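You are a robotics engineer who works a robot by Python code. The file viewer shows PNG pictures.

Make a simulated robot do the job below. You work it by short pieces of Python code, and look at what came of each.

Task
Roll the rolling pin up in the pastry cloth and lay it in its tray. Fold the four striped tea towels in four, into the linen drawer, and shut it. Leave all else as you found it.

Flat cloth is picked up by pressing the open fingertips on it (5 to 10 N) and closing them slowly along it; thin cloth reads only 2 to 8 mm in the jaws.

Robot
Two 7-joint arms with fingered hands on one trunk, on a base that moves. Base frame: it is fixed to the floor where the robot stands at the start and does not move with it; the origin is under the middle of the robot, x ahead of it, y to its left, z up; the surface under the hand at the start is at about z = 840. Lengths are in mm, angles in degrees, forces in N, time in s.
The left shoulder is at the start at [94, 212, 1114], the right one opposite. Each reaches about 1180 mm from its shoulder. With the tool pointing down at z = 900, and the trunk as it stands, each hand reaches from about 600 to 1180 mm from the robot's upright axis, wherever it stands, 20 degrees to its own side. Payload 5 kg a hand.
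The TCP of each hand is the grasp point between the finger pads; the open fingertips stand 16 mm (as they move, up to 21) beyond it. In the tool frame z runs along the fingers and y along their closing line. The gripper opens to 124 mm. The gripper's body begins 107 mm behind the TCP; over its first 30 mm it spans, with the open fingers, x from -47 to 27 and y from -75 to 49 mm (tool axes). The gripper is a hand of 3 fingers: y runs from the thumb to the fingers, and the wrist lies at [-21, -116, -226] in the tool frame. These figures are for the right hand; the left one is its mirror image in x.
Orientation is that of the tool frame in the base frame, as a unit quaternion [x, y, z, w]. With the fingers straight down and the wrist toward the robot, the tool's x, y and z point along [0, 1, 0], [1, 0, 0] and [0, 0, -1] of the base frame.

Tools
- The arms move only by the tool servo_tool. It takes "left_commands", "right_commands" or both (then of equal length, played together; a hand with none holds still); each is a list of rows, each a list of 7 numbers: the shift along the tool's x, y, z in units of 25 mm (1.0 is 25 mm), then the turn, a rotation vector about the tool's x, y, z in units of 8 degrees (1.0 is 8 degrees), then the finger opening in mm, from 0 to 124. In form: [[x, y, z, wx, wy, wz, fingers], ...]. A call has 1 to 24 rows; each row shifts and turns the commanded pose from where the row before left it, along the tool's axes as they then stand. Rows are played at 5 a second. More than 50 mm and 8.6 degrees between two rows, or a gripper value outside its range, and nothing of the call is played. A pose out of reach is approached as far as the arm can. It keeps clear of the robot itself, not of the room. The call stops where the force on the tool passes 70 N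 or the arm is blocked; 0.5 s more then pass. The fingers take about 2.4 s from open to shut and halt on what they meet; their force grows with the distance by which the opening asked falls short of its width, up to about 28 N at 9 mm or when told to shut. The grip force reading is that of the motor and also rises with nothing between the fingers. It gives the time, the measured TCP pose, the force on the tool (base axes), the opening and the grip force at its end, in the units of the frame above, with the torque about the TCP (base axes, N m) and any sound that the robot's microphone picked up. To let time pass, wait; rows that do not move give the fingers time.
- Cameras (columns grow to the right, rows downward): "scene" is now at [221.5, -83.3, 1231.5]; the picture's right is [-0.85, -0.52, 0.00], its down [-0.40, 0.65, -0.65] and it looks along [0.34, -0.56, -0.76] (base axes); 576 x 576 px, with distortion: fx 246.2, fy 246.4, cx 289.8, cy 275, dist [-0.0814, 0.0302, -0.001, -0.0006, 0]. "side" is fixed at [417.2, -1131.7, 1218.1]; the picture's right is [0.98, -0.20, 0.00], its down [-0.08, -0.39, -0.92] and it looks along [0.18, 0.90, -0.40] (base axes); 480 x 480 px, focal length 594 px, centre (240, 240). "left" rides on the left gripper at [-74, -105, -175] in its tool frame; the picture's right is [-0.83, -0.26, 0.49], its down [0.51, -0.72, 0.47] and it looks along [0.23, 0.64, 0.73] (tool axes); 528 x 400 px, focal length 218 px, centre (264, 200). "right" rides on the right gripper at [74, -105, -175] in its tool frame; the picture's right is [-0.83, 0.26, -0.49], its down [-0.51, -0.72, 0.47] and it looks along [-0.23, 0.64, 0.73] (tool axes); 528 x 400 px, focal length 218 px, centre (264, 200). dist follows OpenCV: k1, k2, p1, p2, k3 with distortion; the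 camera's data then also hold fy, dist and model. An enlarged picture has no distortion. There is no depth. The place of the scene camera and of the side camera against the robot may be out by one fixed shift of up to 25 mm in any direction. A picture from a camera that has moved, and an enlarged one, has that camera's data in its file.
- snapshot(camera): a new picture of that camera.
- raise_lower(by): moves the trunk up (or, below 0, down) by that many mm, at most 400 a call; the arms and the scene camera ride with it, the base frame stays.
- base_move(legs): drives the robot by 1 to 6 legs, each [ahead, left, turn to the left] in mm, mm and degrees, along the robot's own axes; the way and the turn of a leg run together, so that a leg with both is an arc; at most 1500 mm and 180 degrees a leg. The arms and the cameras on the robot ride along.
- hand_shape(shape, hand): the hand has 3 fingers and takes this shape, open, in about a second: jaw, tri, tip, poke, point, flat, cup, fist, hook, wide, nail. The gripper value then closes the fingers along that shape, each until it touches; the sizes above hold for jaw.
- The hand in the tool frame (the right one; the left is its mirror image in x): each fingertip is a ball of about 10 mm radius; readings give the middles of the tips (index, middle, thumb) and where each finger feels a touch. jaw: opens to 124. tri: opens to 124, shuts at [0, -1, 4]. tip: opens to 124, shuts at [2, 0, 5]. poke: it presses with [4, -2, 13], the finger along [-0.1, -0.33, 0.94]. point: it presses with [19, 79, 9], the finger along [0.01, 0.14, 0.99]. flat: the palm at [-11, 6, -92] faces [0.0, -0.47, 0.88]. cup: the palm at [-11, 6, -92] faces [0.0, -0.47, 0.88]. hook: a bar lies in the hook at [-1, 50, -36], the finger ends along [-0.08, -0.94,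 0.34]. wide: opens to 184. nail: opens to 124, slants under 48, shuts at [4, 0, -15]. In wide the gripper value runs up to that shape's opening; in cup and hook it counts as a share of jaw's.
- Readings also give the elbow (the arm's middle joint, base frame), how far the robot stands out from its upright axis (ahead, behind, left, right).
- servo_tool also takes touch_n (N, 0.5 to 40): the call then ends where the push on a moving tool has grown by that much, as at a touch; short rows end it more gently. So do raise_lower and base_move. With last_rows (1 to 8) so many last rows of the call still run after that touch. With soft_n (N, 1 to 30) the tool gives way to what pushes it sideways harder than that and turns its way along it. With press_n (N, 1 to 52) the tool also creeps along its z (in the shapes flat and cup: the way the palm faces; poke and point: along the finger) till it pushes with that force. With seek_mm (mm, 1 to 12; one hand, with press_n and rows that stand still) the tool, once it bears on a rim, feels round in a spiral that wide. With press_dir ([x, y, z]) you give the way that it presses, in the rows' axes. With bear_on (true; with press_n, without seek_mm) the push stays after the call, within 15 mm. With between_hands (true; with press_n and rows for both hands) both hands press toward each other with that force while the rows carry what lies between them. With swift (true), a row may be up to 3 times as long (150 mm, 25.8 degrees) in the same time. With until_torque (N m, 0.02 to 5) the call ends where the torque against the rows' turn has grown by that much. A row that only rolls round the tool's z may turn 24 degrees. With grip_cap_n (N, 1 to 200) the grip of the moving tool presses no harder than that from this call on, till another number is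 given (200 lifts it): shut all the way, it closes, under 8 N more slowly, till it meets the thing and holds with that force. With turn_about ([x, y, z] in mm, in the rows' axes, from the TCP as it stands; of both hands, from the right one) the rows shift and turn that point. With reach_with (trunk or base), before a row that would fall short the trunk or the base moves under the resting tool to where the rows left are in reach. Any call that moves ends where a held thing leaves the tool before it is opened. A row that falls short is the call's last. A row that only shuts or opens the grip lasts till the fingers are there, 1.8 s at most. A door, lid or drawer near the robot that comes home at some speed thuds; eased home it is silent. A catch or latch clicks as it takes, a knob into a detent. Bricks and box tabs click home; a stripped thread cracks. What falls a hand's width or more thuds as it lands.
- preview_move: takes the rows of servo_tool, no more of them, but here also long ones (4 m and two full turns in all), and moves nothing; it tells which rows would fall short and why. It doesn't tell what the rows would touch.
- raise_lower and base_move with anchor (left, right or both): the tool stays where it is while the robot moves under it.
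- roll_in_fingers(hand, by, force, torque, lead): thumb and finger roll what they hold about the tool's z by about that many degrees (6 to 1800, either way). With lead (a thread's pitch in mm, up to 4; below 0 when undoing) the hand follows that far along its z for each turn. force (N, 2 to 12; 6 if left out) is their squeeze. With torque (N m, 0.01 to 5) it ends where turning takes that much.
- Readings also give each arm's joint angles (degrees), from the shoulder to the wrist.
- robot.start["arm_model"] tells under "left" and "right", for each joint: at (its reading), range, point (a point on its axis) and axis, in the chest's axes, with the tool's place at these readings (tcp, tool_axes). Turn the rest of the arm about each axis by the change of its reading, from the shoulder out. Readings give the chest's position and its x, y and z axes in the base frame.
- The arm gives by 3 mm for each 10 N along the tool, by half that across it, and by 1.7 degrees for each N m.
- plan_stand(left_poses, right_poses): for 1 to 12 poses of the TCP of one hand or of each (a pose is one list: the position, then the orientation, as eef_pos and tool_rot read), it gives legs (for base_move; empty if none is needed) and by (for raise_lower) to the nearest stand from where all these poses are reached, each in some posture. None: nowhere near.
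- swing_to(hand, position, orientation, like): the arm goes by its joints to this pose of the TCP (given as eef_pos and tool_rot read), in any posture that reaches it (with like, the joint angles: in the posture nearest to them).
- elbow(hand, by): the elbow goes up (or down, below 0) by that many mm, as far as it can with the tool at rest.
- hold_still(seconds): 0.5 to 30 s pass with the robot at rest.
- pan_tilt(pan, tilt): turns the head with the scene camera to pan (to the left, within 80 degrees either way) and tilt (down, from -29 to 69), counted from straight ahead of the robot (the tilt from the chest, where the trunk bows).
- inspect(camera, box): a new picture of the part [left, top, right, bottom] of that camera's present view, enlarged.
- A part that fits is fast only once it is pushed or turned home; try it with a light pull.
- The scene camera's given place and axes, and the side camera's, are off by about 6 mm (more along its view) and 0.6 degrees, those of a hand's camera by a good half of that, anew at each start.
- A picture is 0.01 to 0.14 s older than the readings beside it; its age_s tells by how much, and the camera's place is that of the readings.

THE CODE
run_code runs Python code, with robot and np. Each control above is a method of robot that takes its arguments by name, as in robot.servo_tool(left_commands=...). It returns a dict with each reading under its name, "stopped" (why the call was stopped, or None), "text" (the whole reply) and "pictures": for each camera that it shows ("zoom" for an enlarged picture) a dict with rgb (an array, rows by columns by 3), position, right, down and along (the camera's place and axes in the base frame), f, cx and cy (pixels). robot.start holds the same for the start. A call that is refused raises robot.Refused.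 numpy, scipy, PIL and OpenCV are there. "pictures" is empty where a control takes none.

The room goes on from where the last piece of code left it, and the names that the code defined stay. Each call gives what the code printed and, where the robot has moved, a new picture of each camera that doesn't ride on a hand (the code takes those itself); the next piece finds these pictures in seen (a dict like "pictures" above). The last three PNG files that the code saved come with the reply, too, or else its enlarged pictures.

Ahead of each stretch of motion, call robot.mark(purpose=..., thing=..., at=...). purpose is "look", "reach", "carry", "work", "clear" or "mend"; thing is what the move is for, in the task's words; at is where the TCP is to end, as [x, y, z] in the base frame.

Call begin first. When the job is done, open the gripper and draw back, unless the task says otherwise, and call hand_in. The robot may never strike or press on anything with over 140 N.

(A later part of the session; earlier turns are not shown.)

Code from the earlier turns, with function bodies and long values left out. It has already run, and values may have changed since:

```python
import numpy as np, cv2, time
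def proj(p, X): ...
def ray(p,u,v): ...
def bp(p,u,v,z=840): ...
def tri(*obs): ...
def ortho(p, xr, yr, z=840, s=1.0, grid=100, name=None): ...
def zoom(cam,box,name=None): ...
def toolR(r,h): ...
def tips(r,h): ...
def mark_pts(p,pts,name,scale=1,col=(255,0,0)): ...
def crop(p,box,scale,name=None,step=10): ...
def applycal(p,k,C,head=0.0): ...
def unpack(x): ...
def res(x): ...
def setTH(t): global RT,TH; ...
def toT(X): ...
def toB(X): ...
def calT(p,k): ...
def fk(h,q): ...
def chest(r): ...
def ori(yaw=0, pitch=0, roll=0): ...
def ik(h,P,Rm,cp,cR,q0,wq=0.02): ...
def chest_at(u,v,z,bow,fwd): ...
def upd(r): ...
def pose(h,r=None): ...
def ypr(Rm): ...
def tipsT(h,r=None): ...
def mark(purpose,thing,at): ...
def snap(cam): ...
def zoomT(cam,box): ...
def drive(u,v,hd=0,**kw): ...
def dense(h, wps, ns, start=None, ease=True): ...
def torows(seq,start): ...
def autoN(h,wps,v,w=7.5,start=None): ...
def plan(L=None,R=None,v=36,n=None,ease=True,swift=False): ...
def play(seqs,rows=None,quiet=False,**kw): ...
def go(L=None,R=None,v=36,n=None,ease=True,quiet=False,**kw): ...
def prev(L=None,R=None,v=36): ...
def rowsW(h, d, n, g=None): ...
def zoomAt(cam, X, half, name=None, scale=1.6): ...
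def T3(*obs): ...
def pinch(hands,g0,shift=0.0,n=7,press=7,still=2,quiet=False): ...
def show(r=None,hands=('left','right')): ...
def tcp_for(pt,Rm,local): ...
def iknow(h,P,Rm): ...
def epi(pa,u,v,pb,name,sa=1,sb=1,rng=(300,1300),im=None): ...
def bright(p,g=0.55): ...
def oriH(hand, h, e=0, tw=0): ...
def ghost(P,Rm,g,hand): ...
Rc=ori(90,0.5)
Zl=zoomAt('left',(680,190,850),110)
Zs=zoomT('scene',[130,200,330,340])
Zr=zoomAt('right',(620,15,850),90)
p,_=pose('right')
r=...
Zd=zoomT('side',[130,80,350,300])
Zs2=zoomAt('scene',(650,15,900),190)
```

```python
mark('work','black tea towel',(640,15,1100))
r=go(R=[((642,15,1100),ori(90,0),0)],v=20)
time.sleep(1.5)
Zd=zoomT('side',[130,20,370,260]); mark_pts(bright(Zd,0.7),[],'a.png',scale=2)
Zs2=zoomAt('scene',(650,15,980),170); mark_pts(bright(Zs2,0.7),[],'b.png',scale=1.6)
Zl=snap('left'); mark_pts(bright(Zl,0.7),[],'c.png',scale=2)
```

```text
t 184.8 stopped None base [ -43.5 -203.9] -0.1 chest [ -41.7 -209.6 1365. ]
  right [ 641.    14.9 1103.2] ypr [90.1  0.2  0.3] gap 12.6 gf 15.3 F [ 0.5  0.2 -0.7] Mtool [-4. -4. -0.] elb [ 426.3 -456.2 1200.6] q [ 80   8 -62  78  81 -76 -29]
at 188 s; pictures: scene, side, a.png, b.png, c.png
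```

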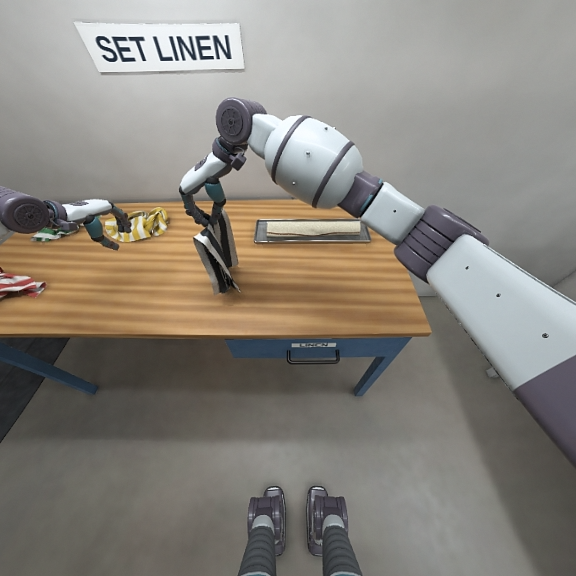

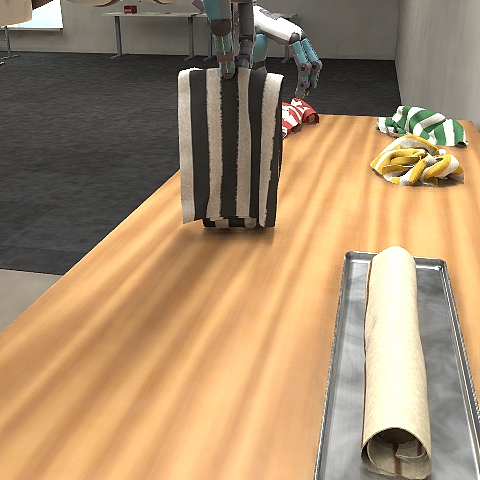

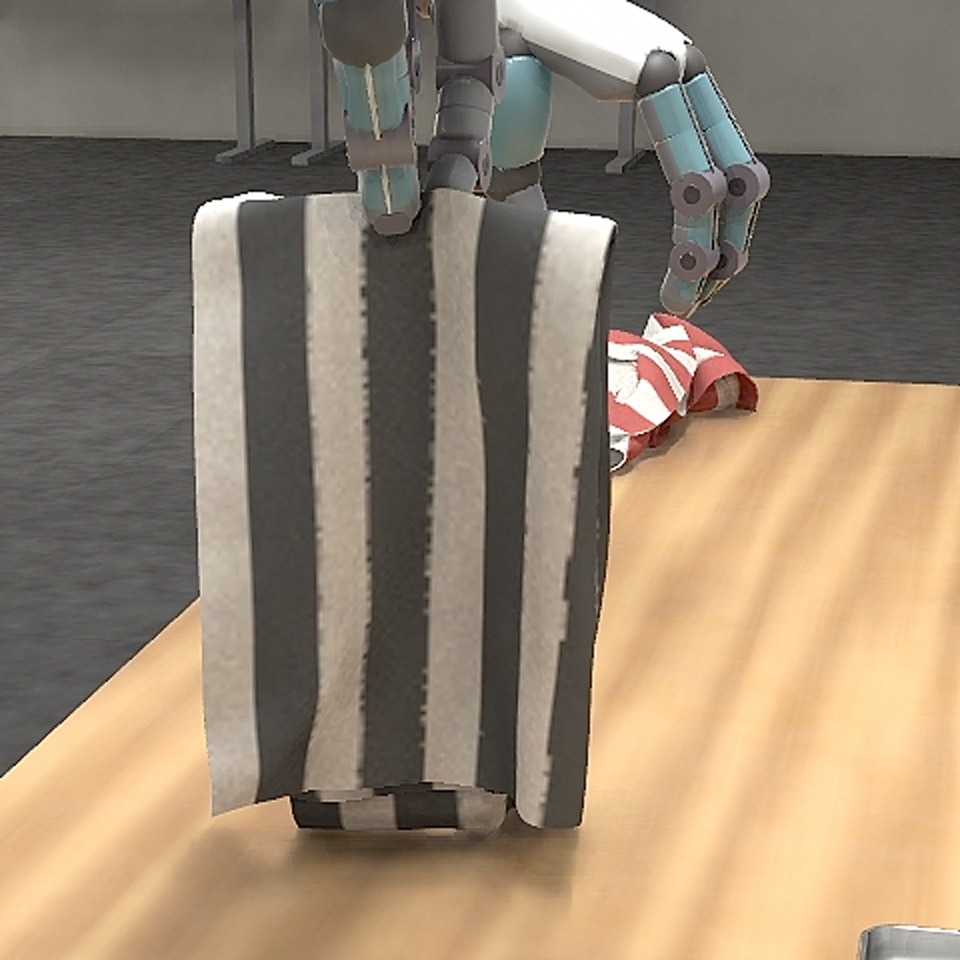

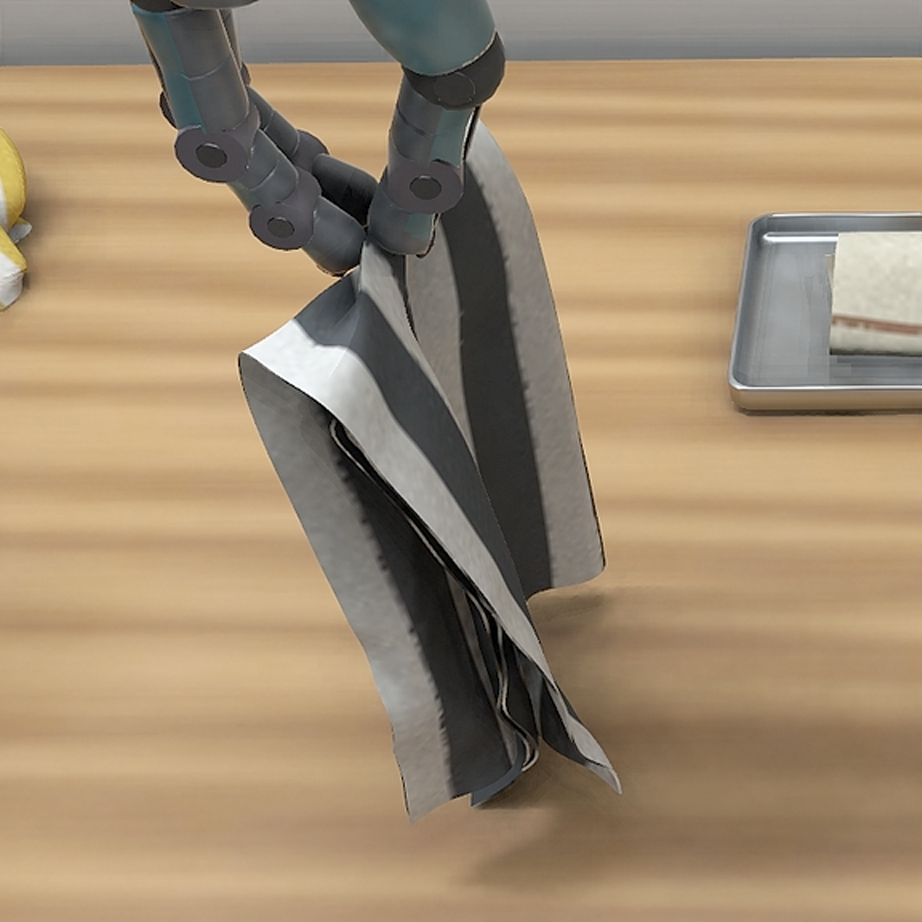

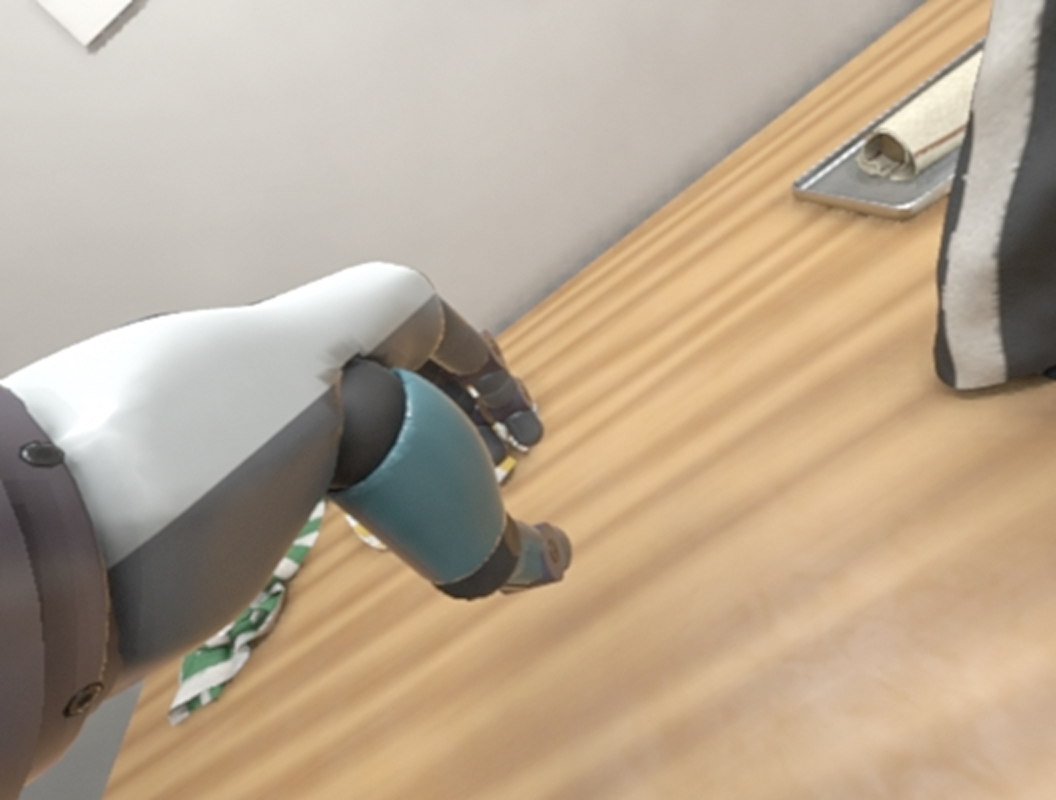

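```python
Zh0=zoomT('scene',[220,330,410,400]); 
mark('reach','linen drawer',(340,-270,745))
r=drive(-400,-300,0); show()
Zh1=zoomAt('scene',(430,-270,730),330); mark_pts(Zh0,[],'a.png',scale=1.6); mark_pts(Zh1,[],'b.png',scale=1.6)
```

```text
t 193.5 stopped None base [-408.4 -301.4] -0.1 chest [-409.4 -303.4 1364.8]
  left [ 317.   233.  1021.6] ypr [-10.2  10.5  -0.1] gap 44.4 gf 0.1 F [-0.8 -0.2  0.3] Mtool [-7.  3.  3.] elb [-254.   368.7 1313.8] q [ 78  77 -80  93  76 -31  11]
  right [ 276.8  -81.9 1105.2] ypr [89.9  0.2 -0.2] gap 12.7 gf 14.6 F [ 0.  -1.  -0.2] Mtool [ 1. -7. -0.] elb [  66.6 -550.3 1201.2] q [ 80   8 -62  79  81 -76 -29]
at 194 s; pictures: scene, side, a.png, b.png
```

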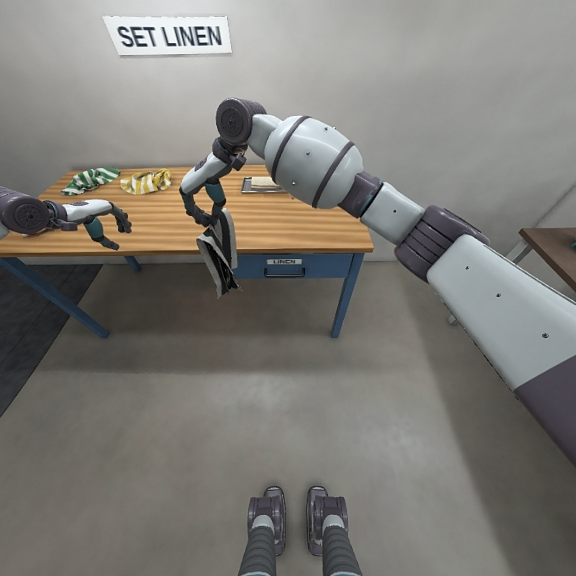

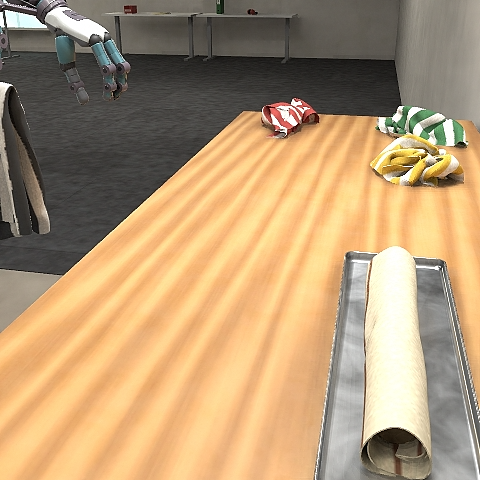

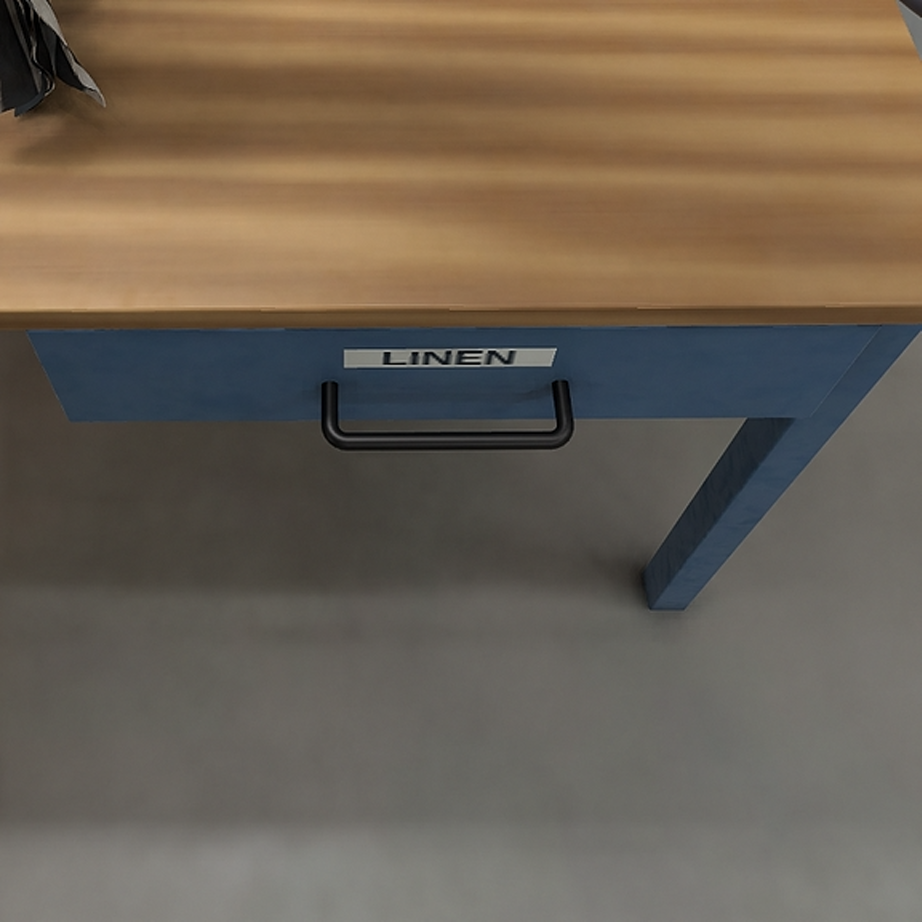

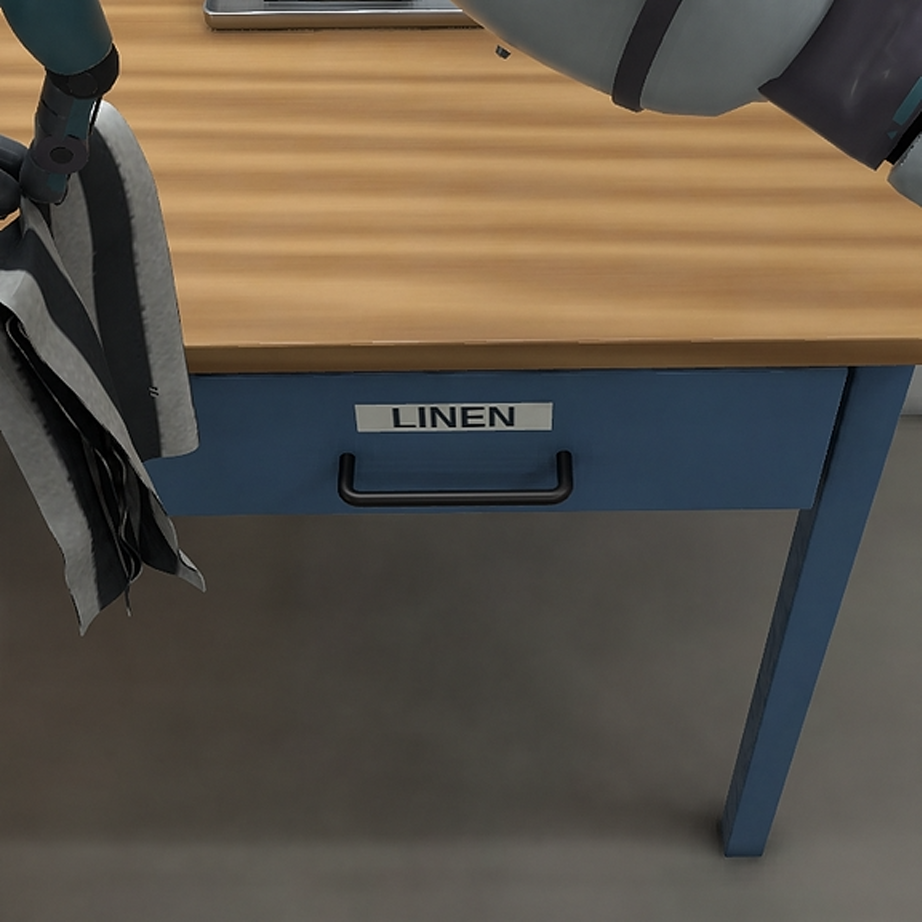

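```python
print('bar L',T3((Zh0,1.6,345,441),(Zh1,1.6,358,498)),'bar R',T3((Zh0,1.6,552,440),(Zh1,1.6,555,496)))
print('root L',T3((Zh0,1.6,329,384),(Zh1,1.6,347,457)),'root R',T3((Zh0,1.6,561,383),(Zh1,1.6,564,455)))
print('low R',T3((Zh0,1.6,812,417),(Zh1,1.6,814,508)))
Rd=ori(0,58)
Lw=[((300,-20,900),ori(-5,35),36),((345,-258,742),Rd,34),((405,-260,712),Rd,34),((100,-260,712),Rd,0)]
Rw=[((290,-330,1110),ori(90,0),0),((300,-480,1110),ori(90,0),0)]
for w in Lw: iknow('left',*w[:2])
iknow('right',*Rw[-1][:2])
prev(Lw,Rw+Rw[-1:]*2)
```

```text
bar L (array([ 406.9, -192.6,  722.9]), array([0.8, 0.8])) bar R (array([ 408.1, -333.3,  721. ]), array([0.4, 0.4]))
root L (array([ 447.2, -181.9,  722. ]), array([0.6, 0.6])) root R (array([ 446.6, -342.6,  722.8]), array([1., 1.]))
low R (array([ 448.2, -537.5,  655.9]), array([0.4, 0.4]))
left [300 -20 900] q [ 15.  38. -17. 109.   0. -34.  39.] err 0.0 elbow [-328.  193.  980.] wrist [  79.   21. 1018.]
left [ 345 -258  742] q [ 33.  20. -60.  73.  98.  52. -60.] err 0.0 elbow [-199.   45.  942.] wrist [  92. -237.  763.]
left [ 405 -260  712] q [ 38.  14. -59.  57.  90.  49. -50.] err 0.0 elbow [-159.   -9.  948.] wrist [ 152. -239.  733.]
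left [ 100 -260  712] q [ 12.  27. -61.  93.  87.  63. -64.] err 0.0 elbow [-367.  100.  922.] wrist [-153. -239.  733.]
right [ 300 -480 1110] q [ 73.  41. -49.  87.  96. -87. -51.] err 0.0 elbow [ -44. -808. 1203.] wrist [ 321. -596. 1336.]
every row is in reach
at 197 s; pictures: scene, side
```

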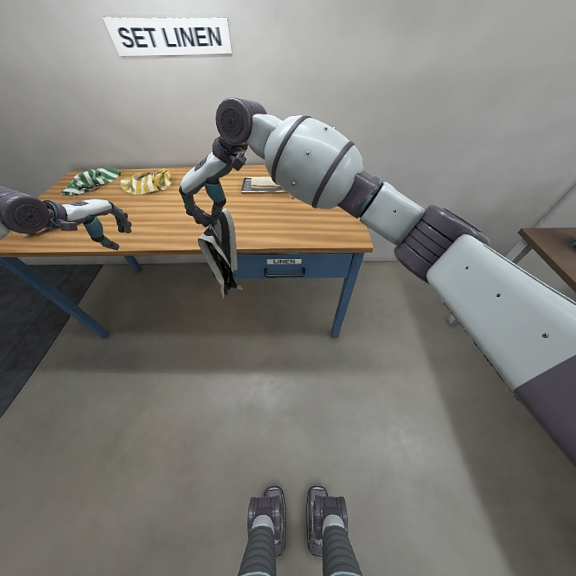

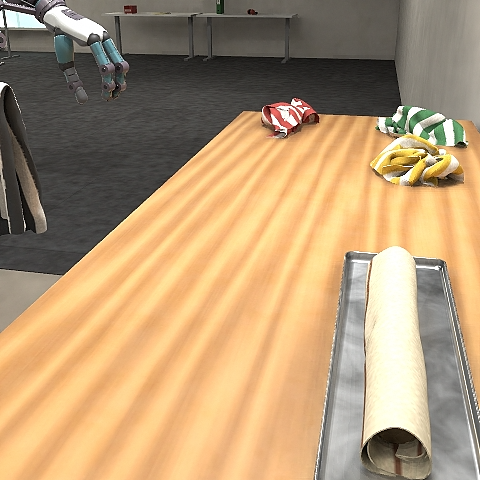

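```python
Pb=np.array([410,-260,720.5]); zd=Rd[:,2]
Lw=[((300,-10,900),ori(-5,35),36),(Pb-zd*55,Rd,32)]
Rw=[((290,-330,1110),ori(90,0),0),((300,-470,1110),ori(90,0),0)]
mark('reach','linen drawer',Pb)
r=go(Lw,Rw,v=30)
Zl=zoomAt('left',Pb,90); mark_pts(Zl,ghost(Pb,Rd,32,'left')+[(407.5,-192,722),(407.5,-333,722)],'a.png',scale=2)
Zs=zoomAt('scene',Pb,150); mark_pts(Zs,list(tipsT('left'))+[(407.5,-192,722),(407.5,-333,722)],'b.png',scale=1.4)
```

```text
t 202.3 stopped None base [-408.5 -301.4] -0.1 chest [-405.2 -303.3 1365. ]
  left [ 365.4 -259.1  747.5] ypr [ 0.1 57.8 -0. ] gap 33.6 gf 0.1 F [0.1 0.  0.1] Mtool [-2. -1. -1.] elb [-174.3   45.2  952.2] q [ 37  20 -63  72 -79 -53 120]
  right [ 305.2 -470.6 1106.9] ypr [89.9  0.1  0.2] gap 3.9 gf 14.5 F [0.4 0.4 0.9] Mtool [4. 1. 1.] elb [ -37.1 -805.1 1203.9] q [ 73  40 -50  87  96 -86 -50]
at 203 s; pictures: scene, side, a.png, b.png
```

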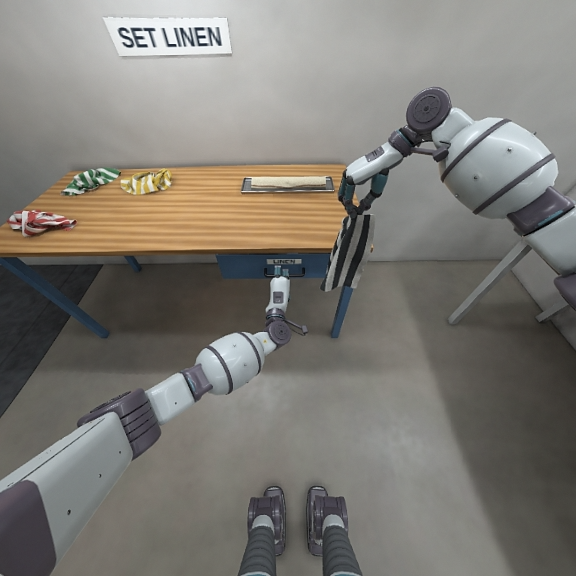

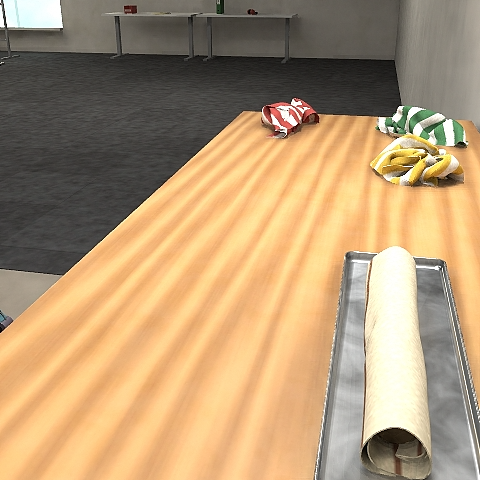

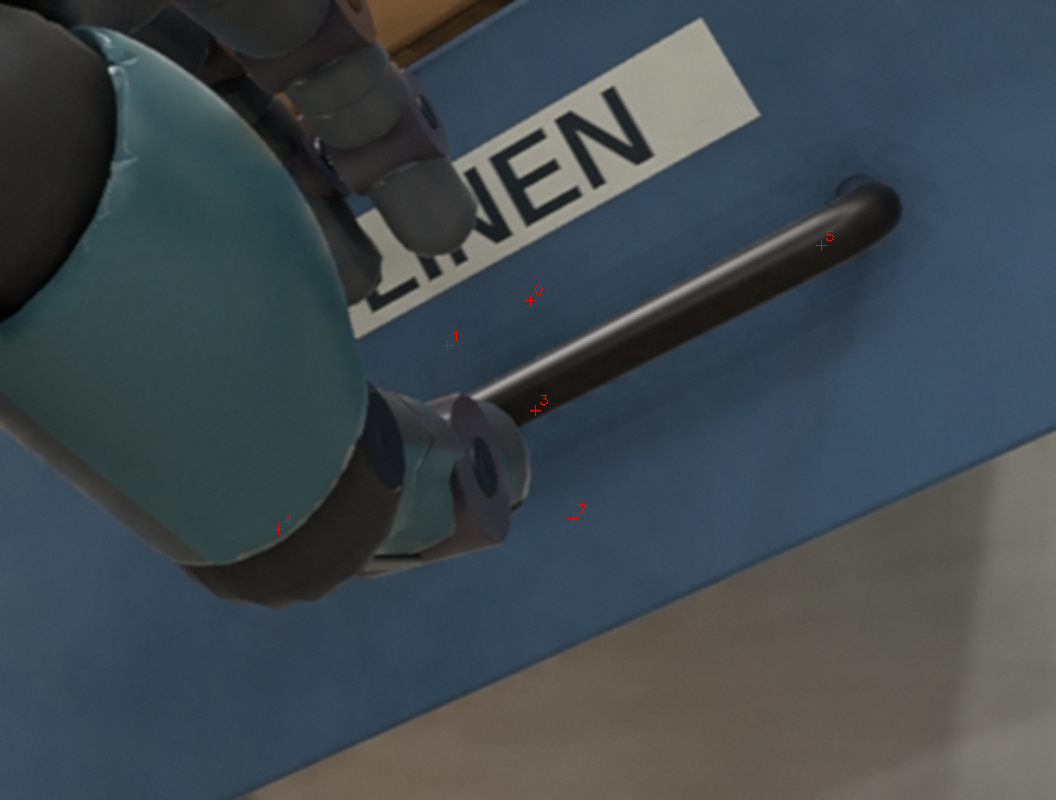

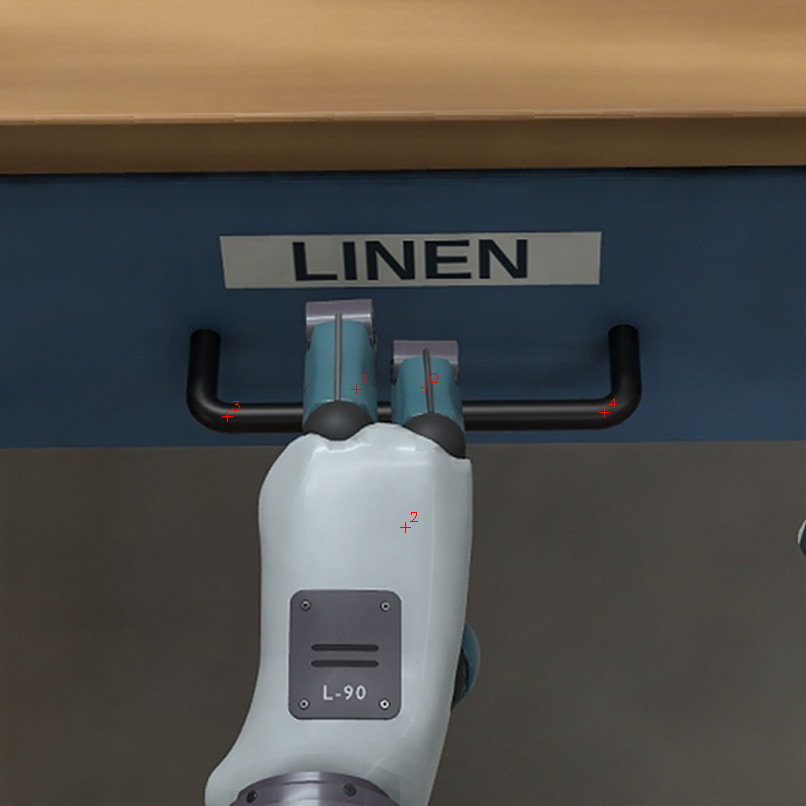

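```python
Zs=zoomAt('scene',(305,-470,980),170); mark_pts(bright(Zs,0.7),[],'b.png',scale=1.6)
Zr=snap('right'); mark_pts(bright(Zr,0.7),[],'a.png',scale=2)
Zl=snap('left'); mark_pts(bright(Zl,0.7),[],'c.png',scale=1.5)
```

```text
at 208 s; pictures: b.png, a.png, c.png
```

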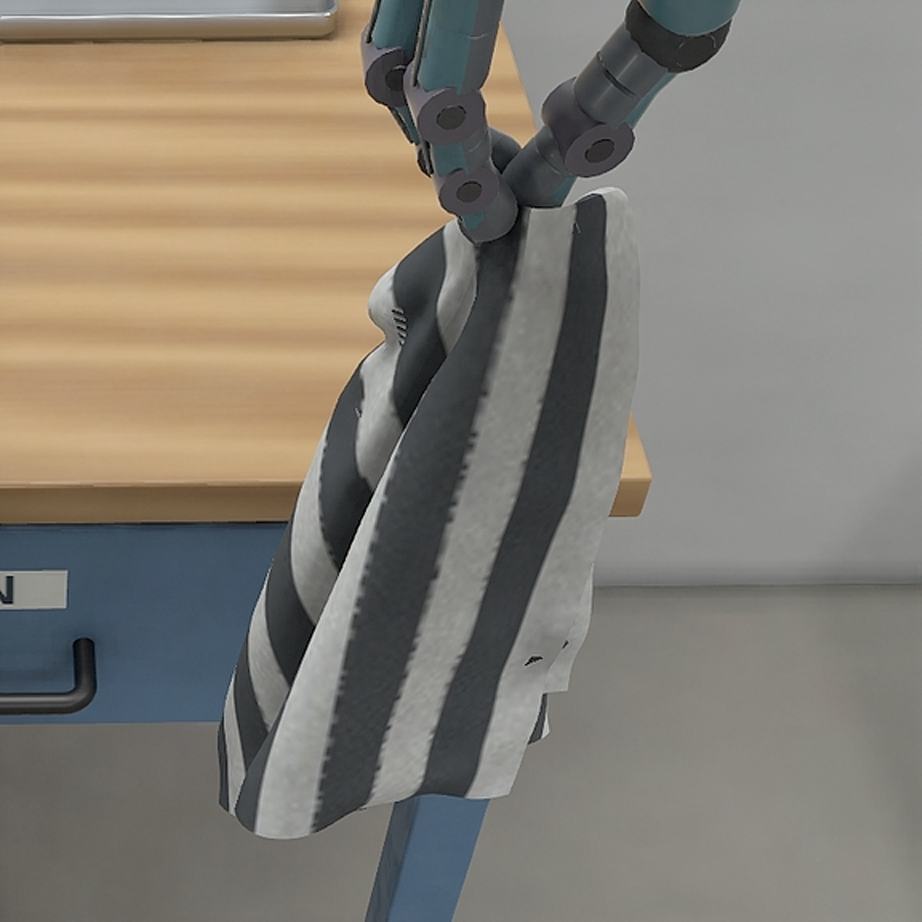

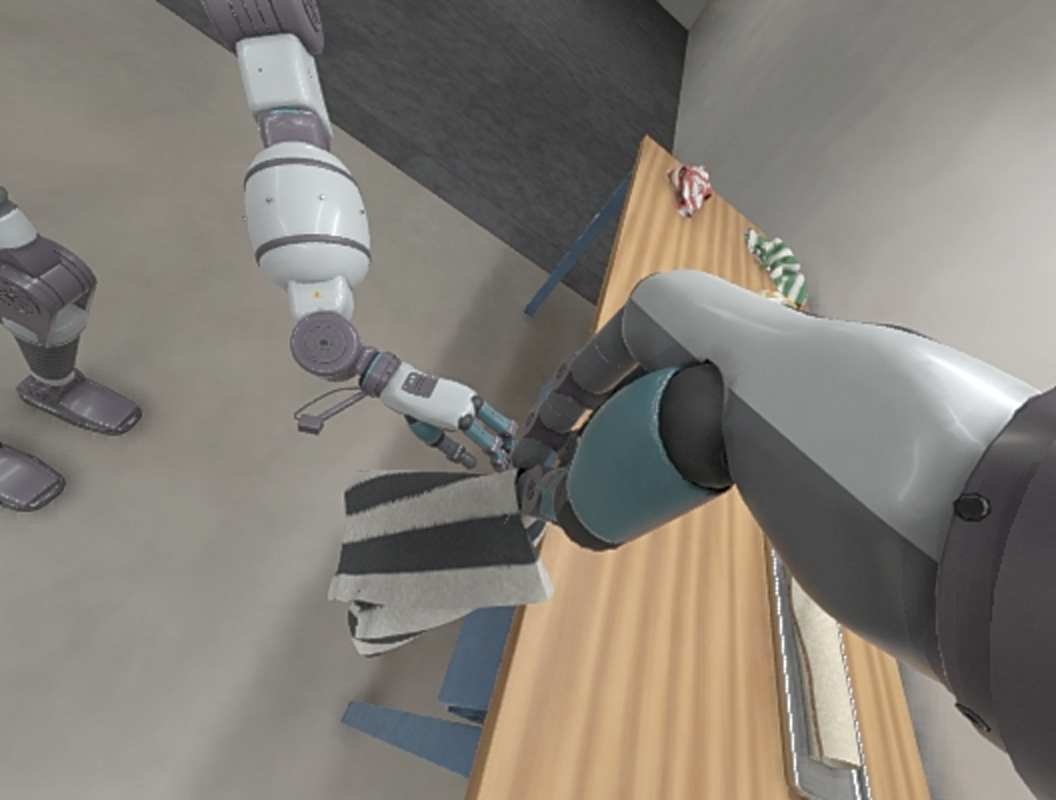

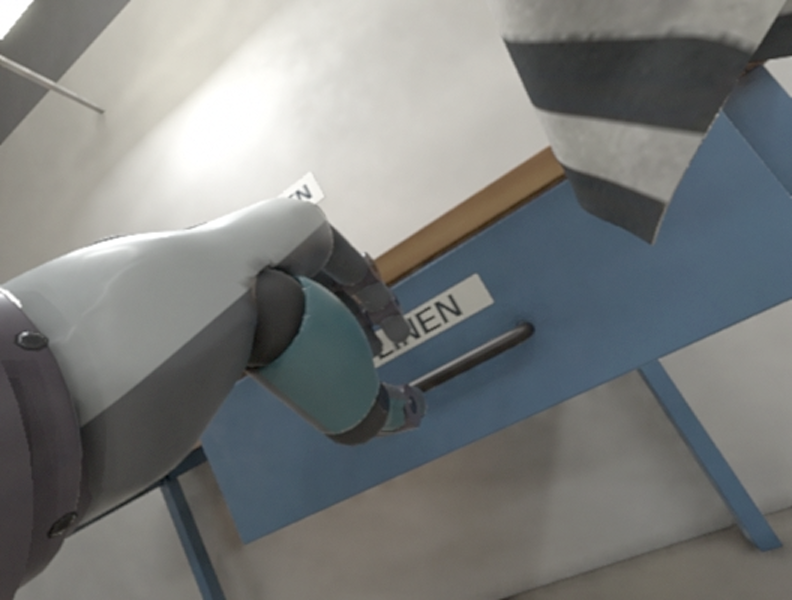

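```python
Rw=[((400,-455,1135),ori(70,4),0),((570,-410,1130),ori(40,10),0)]
iknow('right',*Rw[-1][:2])
mark('mend','black tea towel',Rw[-1][0])
r=go(R=Rw,v=[20,24])
Zs=zoomAt('scene',(570,-410,990),170); mark_pts(bright(Zs,0.7),[],'b.png',scale=1.6)
Zr=snap('right'); mark_pts(bright(Zr,0.7),[],'a.png',scale=2)
```

```text
right [ 570 -410 1130] q [ 84.  21. -52.  54.  72. -59. -20.] err 0.0 elbow [  55. -665. 1246.] wrist [ 466. -525. 1332.]
t 211.6 stopped None base [-408.4 -301.4] -0.1 chest [-405.  -303.2 1365.2]
  right [ 568.4 -407.1 1130.9] ypr [40.3 10.1 -0.1] gap 4.0 gf 14.6 F [ 0.7 -0.5 -0.4] Mtool [ 2. -1.  3.] elb [  53.8 -660.1 1240.2] q [ 83  21 -51  55  71 -59 -19]
at 212 s; pictures: scene, side, b.png, a.png
```

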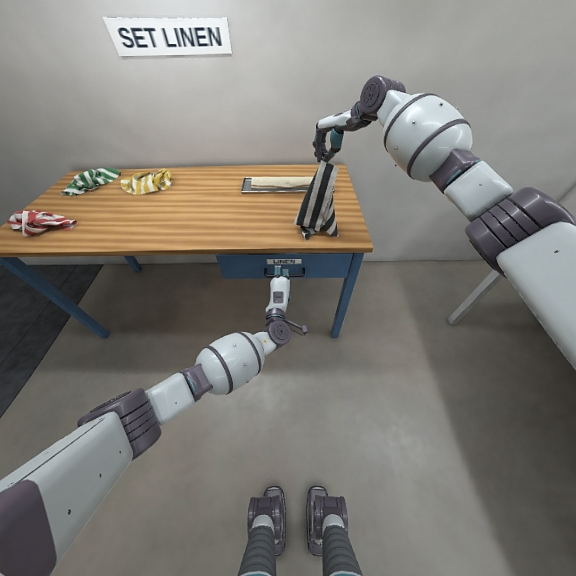

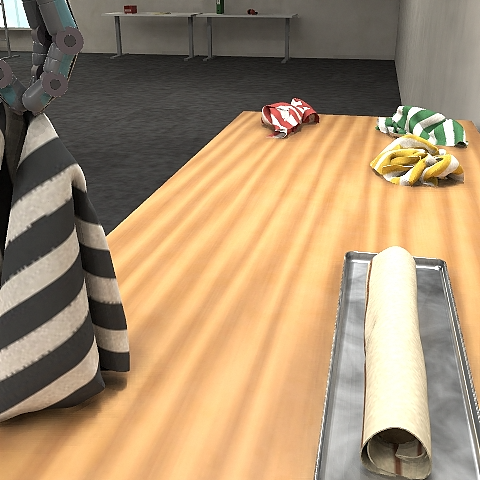

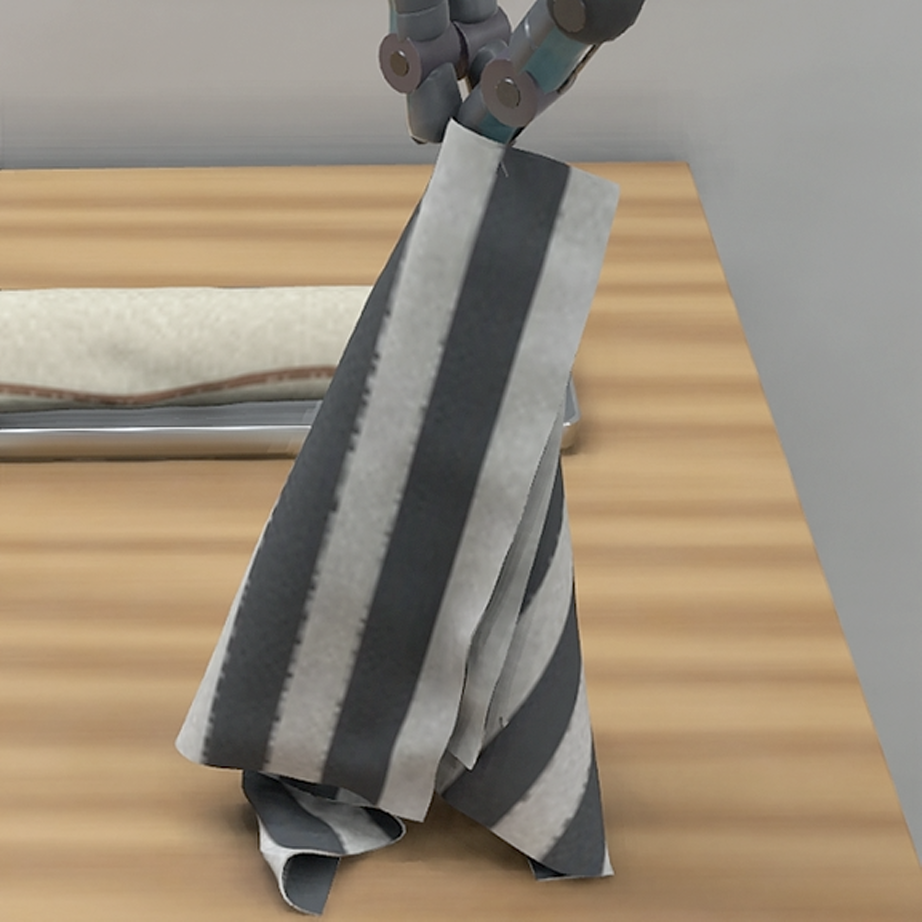

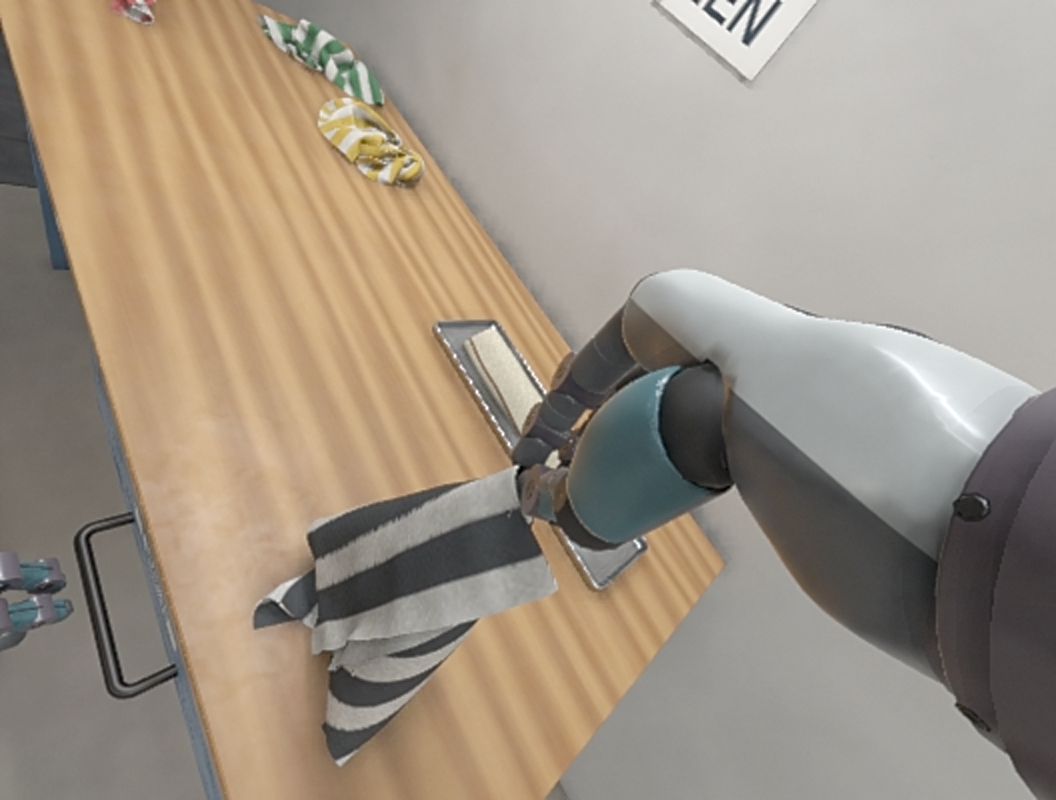

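```python
Pb=np.array([410,-260,722.5])
mark('reach','linen drawer',Pb)
r=go([(Pb,Rd,32),(None,None,0),(None,None,0)],n=[4,3,1],grip_cap_n=200); print(r['left_fingertips'])
if r['left_finger_gap']>1 or r.get('left_touch'):
    mark('work','linen drawer',Pb+[-200,0,0])
    p,_=pose('left')
    r=go([(p+[-20,0,0],Rd,0),(p+[-180,0,0],Rd,0)],v=[8,20],soft_n=12)
```

```text
t 216.3 stopped None base [-408.5 -301.4] -0.1 chest [-402.9 -303.  1365.8]
  left [ 411.9 -257.3  719. ] ypr [ 0.4 57.8  0.3] gap 9.0 gf 27.7 F [ 3.1 -0.  -3.9] Mtool [-7. -1.  0.] elb [-140.4    5.3  960.3] q [ 41  15 -64  58 -83 -52 129]
    left_mean force [1.01, -0.8, -1.26]
    left_touch [[-7.1, 3.8, -4.2], [15.3, 4.0, -3.5], [-1.1, -6.1, -4.4]]
    right_mean force [-0.08, 0.01, -0.38]
[[-8.3, 8.7, 2.6], [14.5, 9.1, 1.4], [-0.4, -11.4, 1.8]]
t 219.1 stopped None base [-408.6 -301.5] -0.1 chest [-404.5 -303.6 1365.4]
  left [ 230.7 -257.3  716.6] ypr [-0.2 58.2  0.1] gap 6.9 gf 28.1 F [-0.4 -0.3 -7.8] Mtool [-13.  -1.  -2.] elb [-264.6   84.1  930.2] q [ 25  25 -64  83 -85 -60 119]
    left_touch [[-7.1, 2.7, -5.3], [14.5, 2.8, -5.9], [-2.3, -4.9, -6.8]]
at 219 s; pictures: scene, side
```

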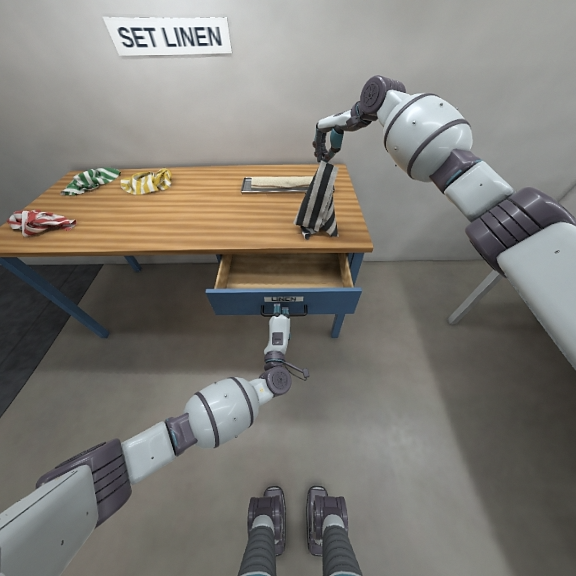

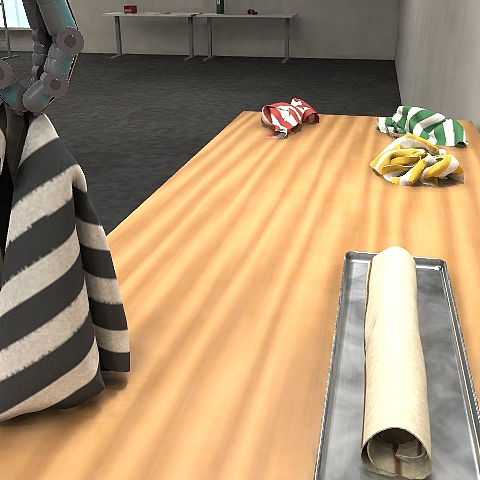

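```python
mark('work','linen drawer',(60,-257,715))
r=upd(robot.servo_tool(left_commands=rowsW('left',(-170,0,-1.5),10),touch_n=12)); show(hands=['left'])
Zs=zoomAt('scene',(300,-262,700),360); mark_pts(Zs,[],'b.png',scale=1.7)
```

```text
t 226.4 stopped None base [-408.5 -301.4] -0.1 chest [-402.9 -303.9 1365.8]
  left [  65.9 -256.6  715. ] ypr [-0.5 58.6  0.1] gap 4.4 gf 28.2 F [ 3.9  0.6 -8.6] Mtool [-10.   3.  -2.] elb [-356.9  122.1  933.1] q [ 13  31 -68  96 -92 -70 116]
    left_touch [[-7.6, 3.4, -5.3], [15.5, 2.3, -5.5], [-1.7, -5.3, -7.9]]
at 226 s; pictures: scene, side, b.png
```

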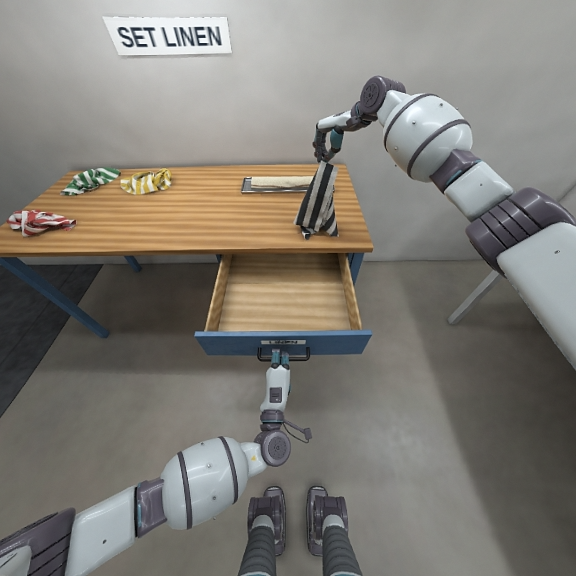

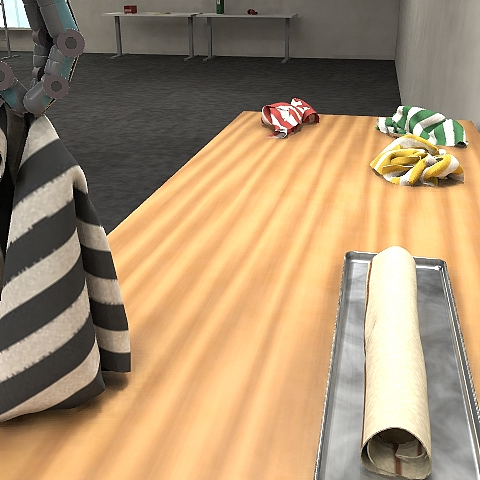

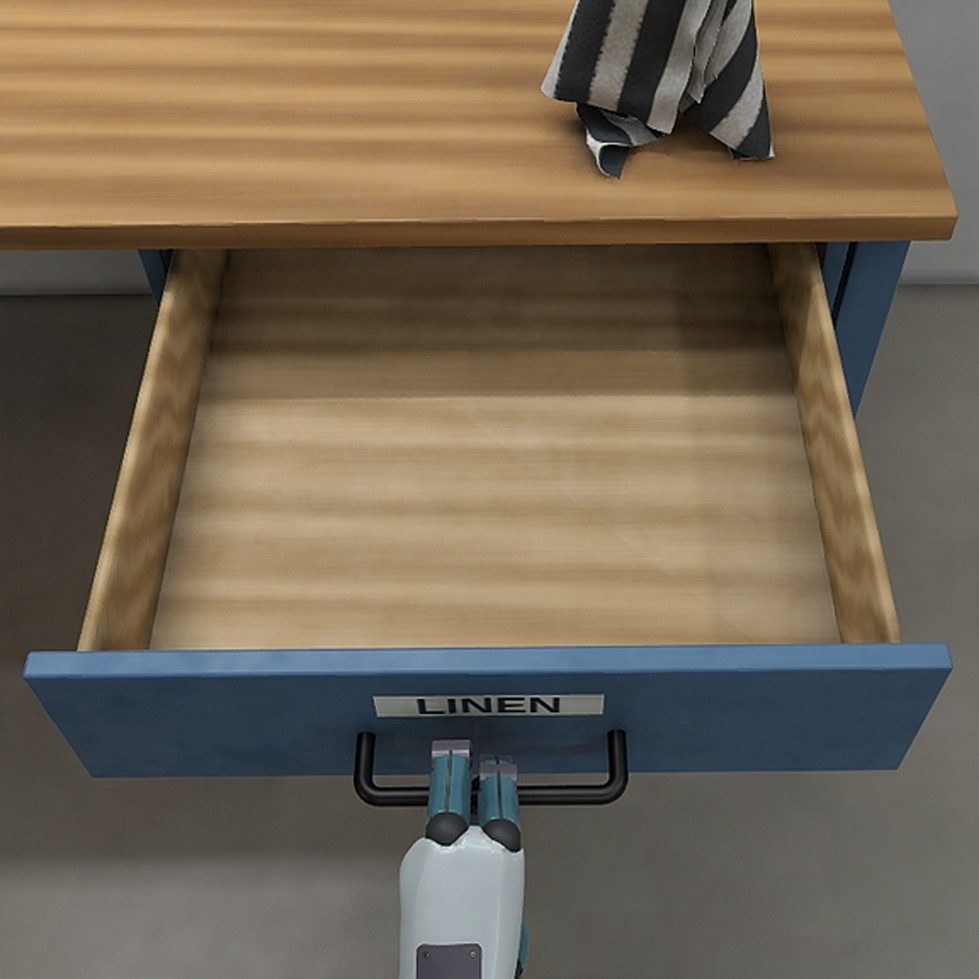

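```python
mark('work','linen drawer',(15,-257,715))
r=upd(robot.servo_tool(left_commands=rowsW('left',(-50,0,0),4),touch_n=10)); show(hands=['left'])
p,_=pose('left')
mark('clear','linen drawer',p+[-45,10,60])
Lw=[(p+[1,0,2],Rd,20),(p+[1,0,3],Rd,34),(p+[-32,0,22],Rd,36),(p+[-45,30,110],ori(-5,50),40)]
prev(Lw)
r=go(Lw,n=[2,1,3,4])
Zs=zoomAt('scene',(260,-262,700),400); mark_pts(Zs,[],'b.png',scale=1.7)
```

```text
t 228.9 stopped None base [-408.5 -301.4] -0.1 chest [-403.1 -302.8 1364.8]
  left [  13.9 -257.   716.6] ypr [-0.5 58.6  0.1] gap 4.3 gf 28.2 F [ 2.4 -1.8 -6.8] Mtool [-13.   2.  -4.] elb [-386.3  133.2  936.3] q [ 10  32 -70  98 -94 -73 116]
    left_touch [[-8.0, 2.6, -4.8], [15.1, 2.6, -5.7], [-2.3, -5.3, -7.0]]
every row is in reach
t 232.4 stopped None base [-408.5 -301.4] -0.1 chest [-404.3 -302.9 1365.2]
  left [ -33.2 -226.5  830.2] ypr [-5.  49.8 -0.1] gap 38.6 gf 0.0 F [ 0.6 -0.5 -0.2] Mtool [2. 2. 1.] elb [-407.   225.5 1003.9] q [  5  45 -68 124 -81 -68 100]
at 233 s; pictures: scene, side, b.png
```

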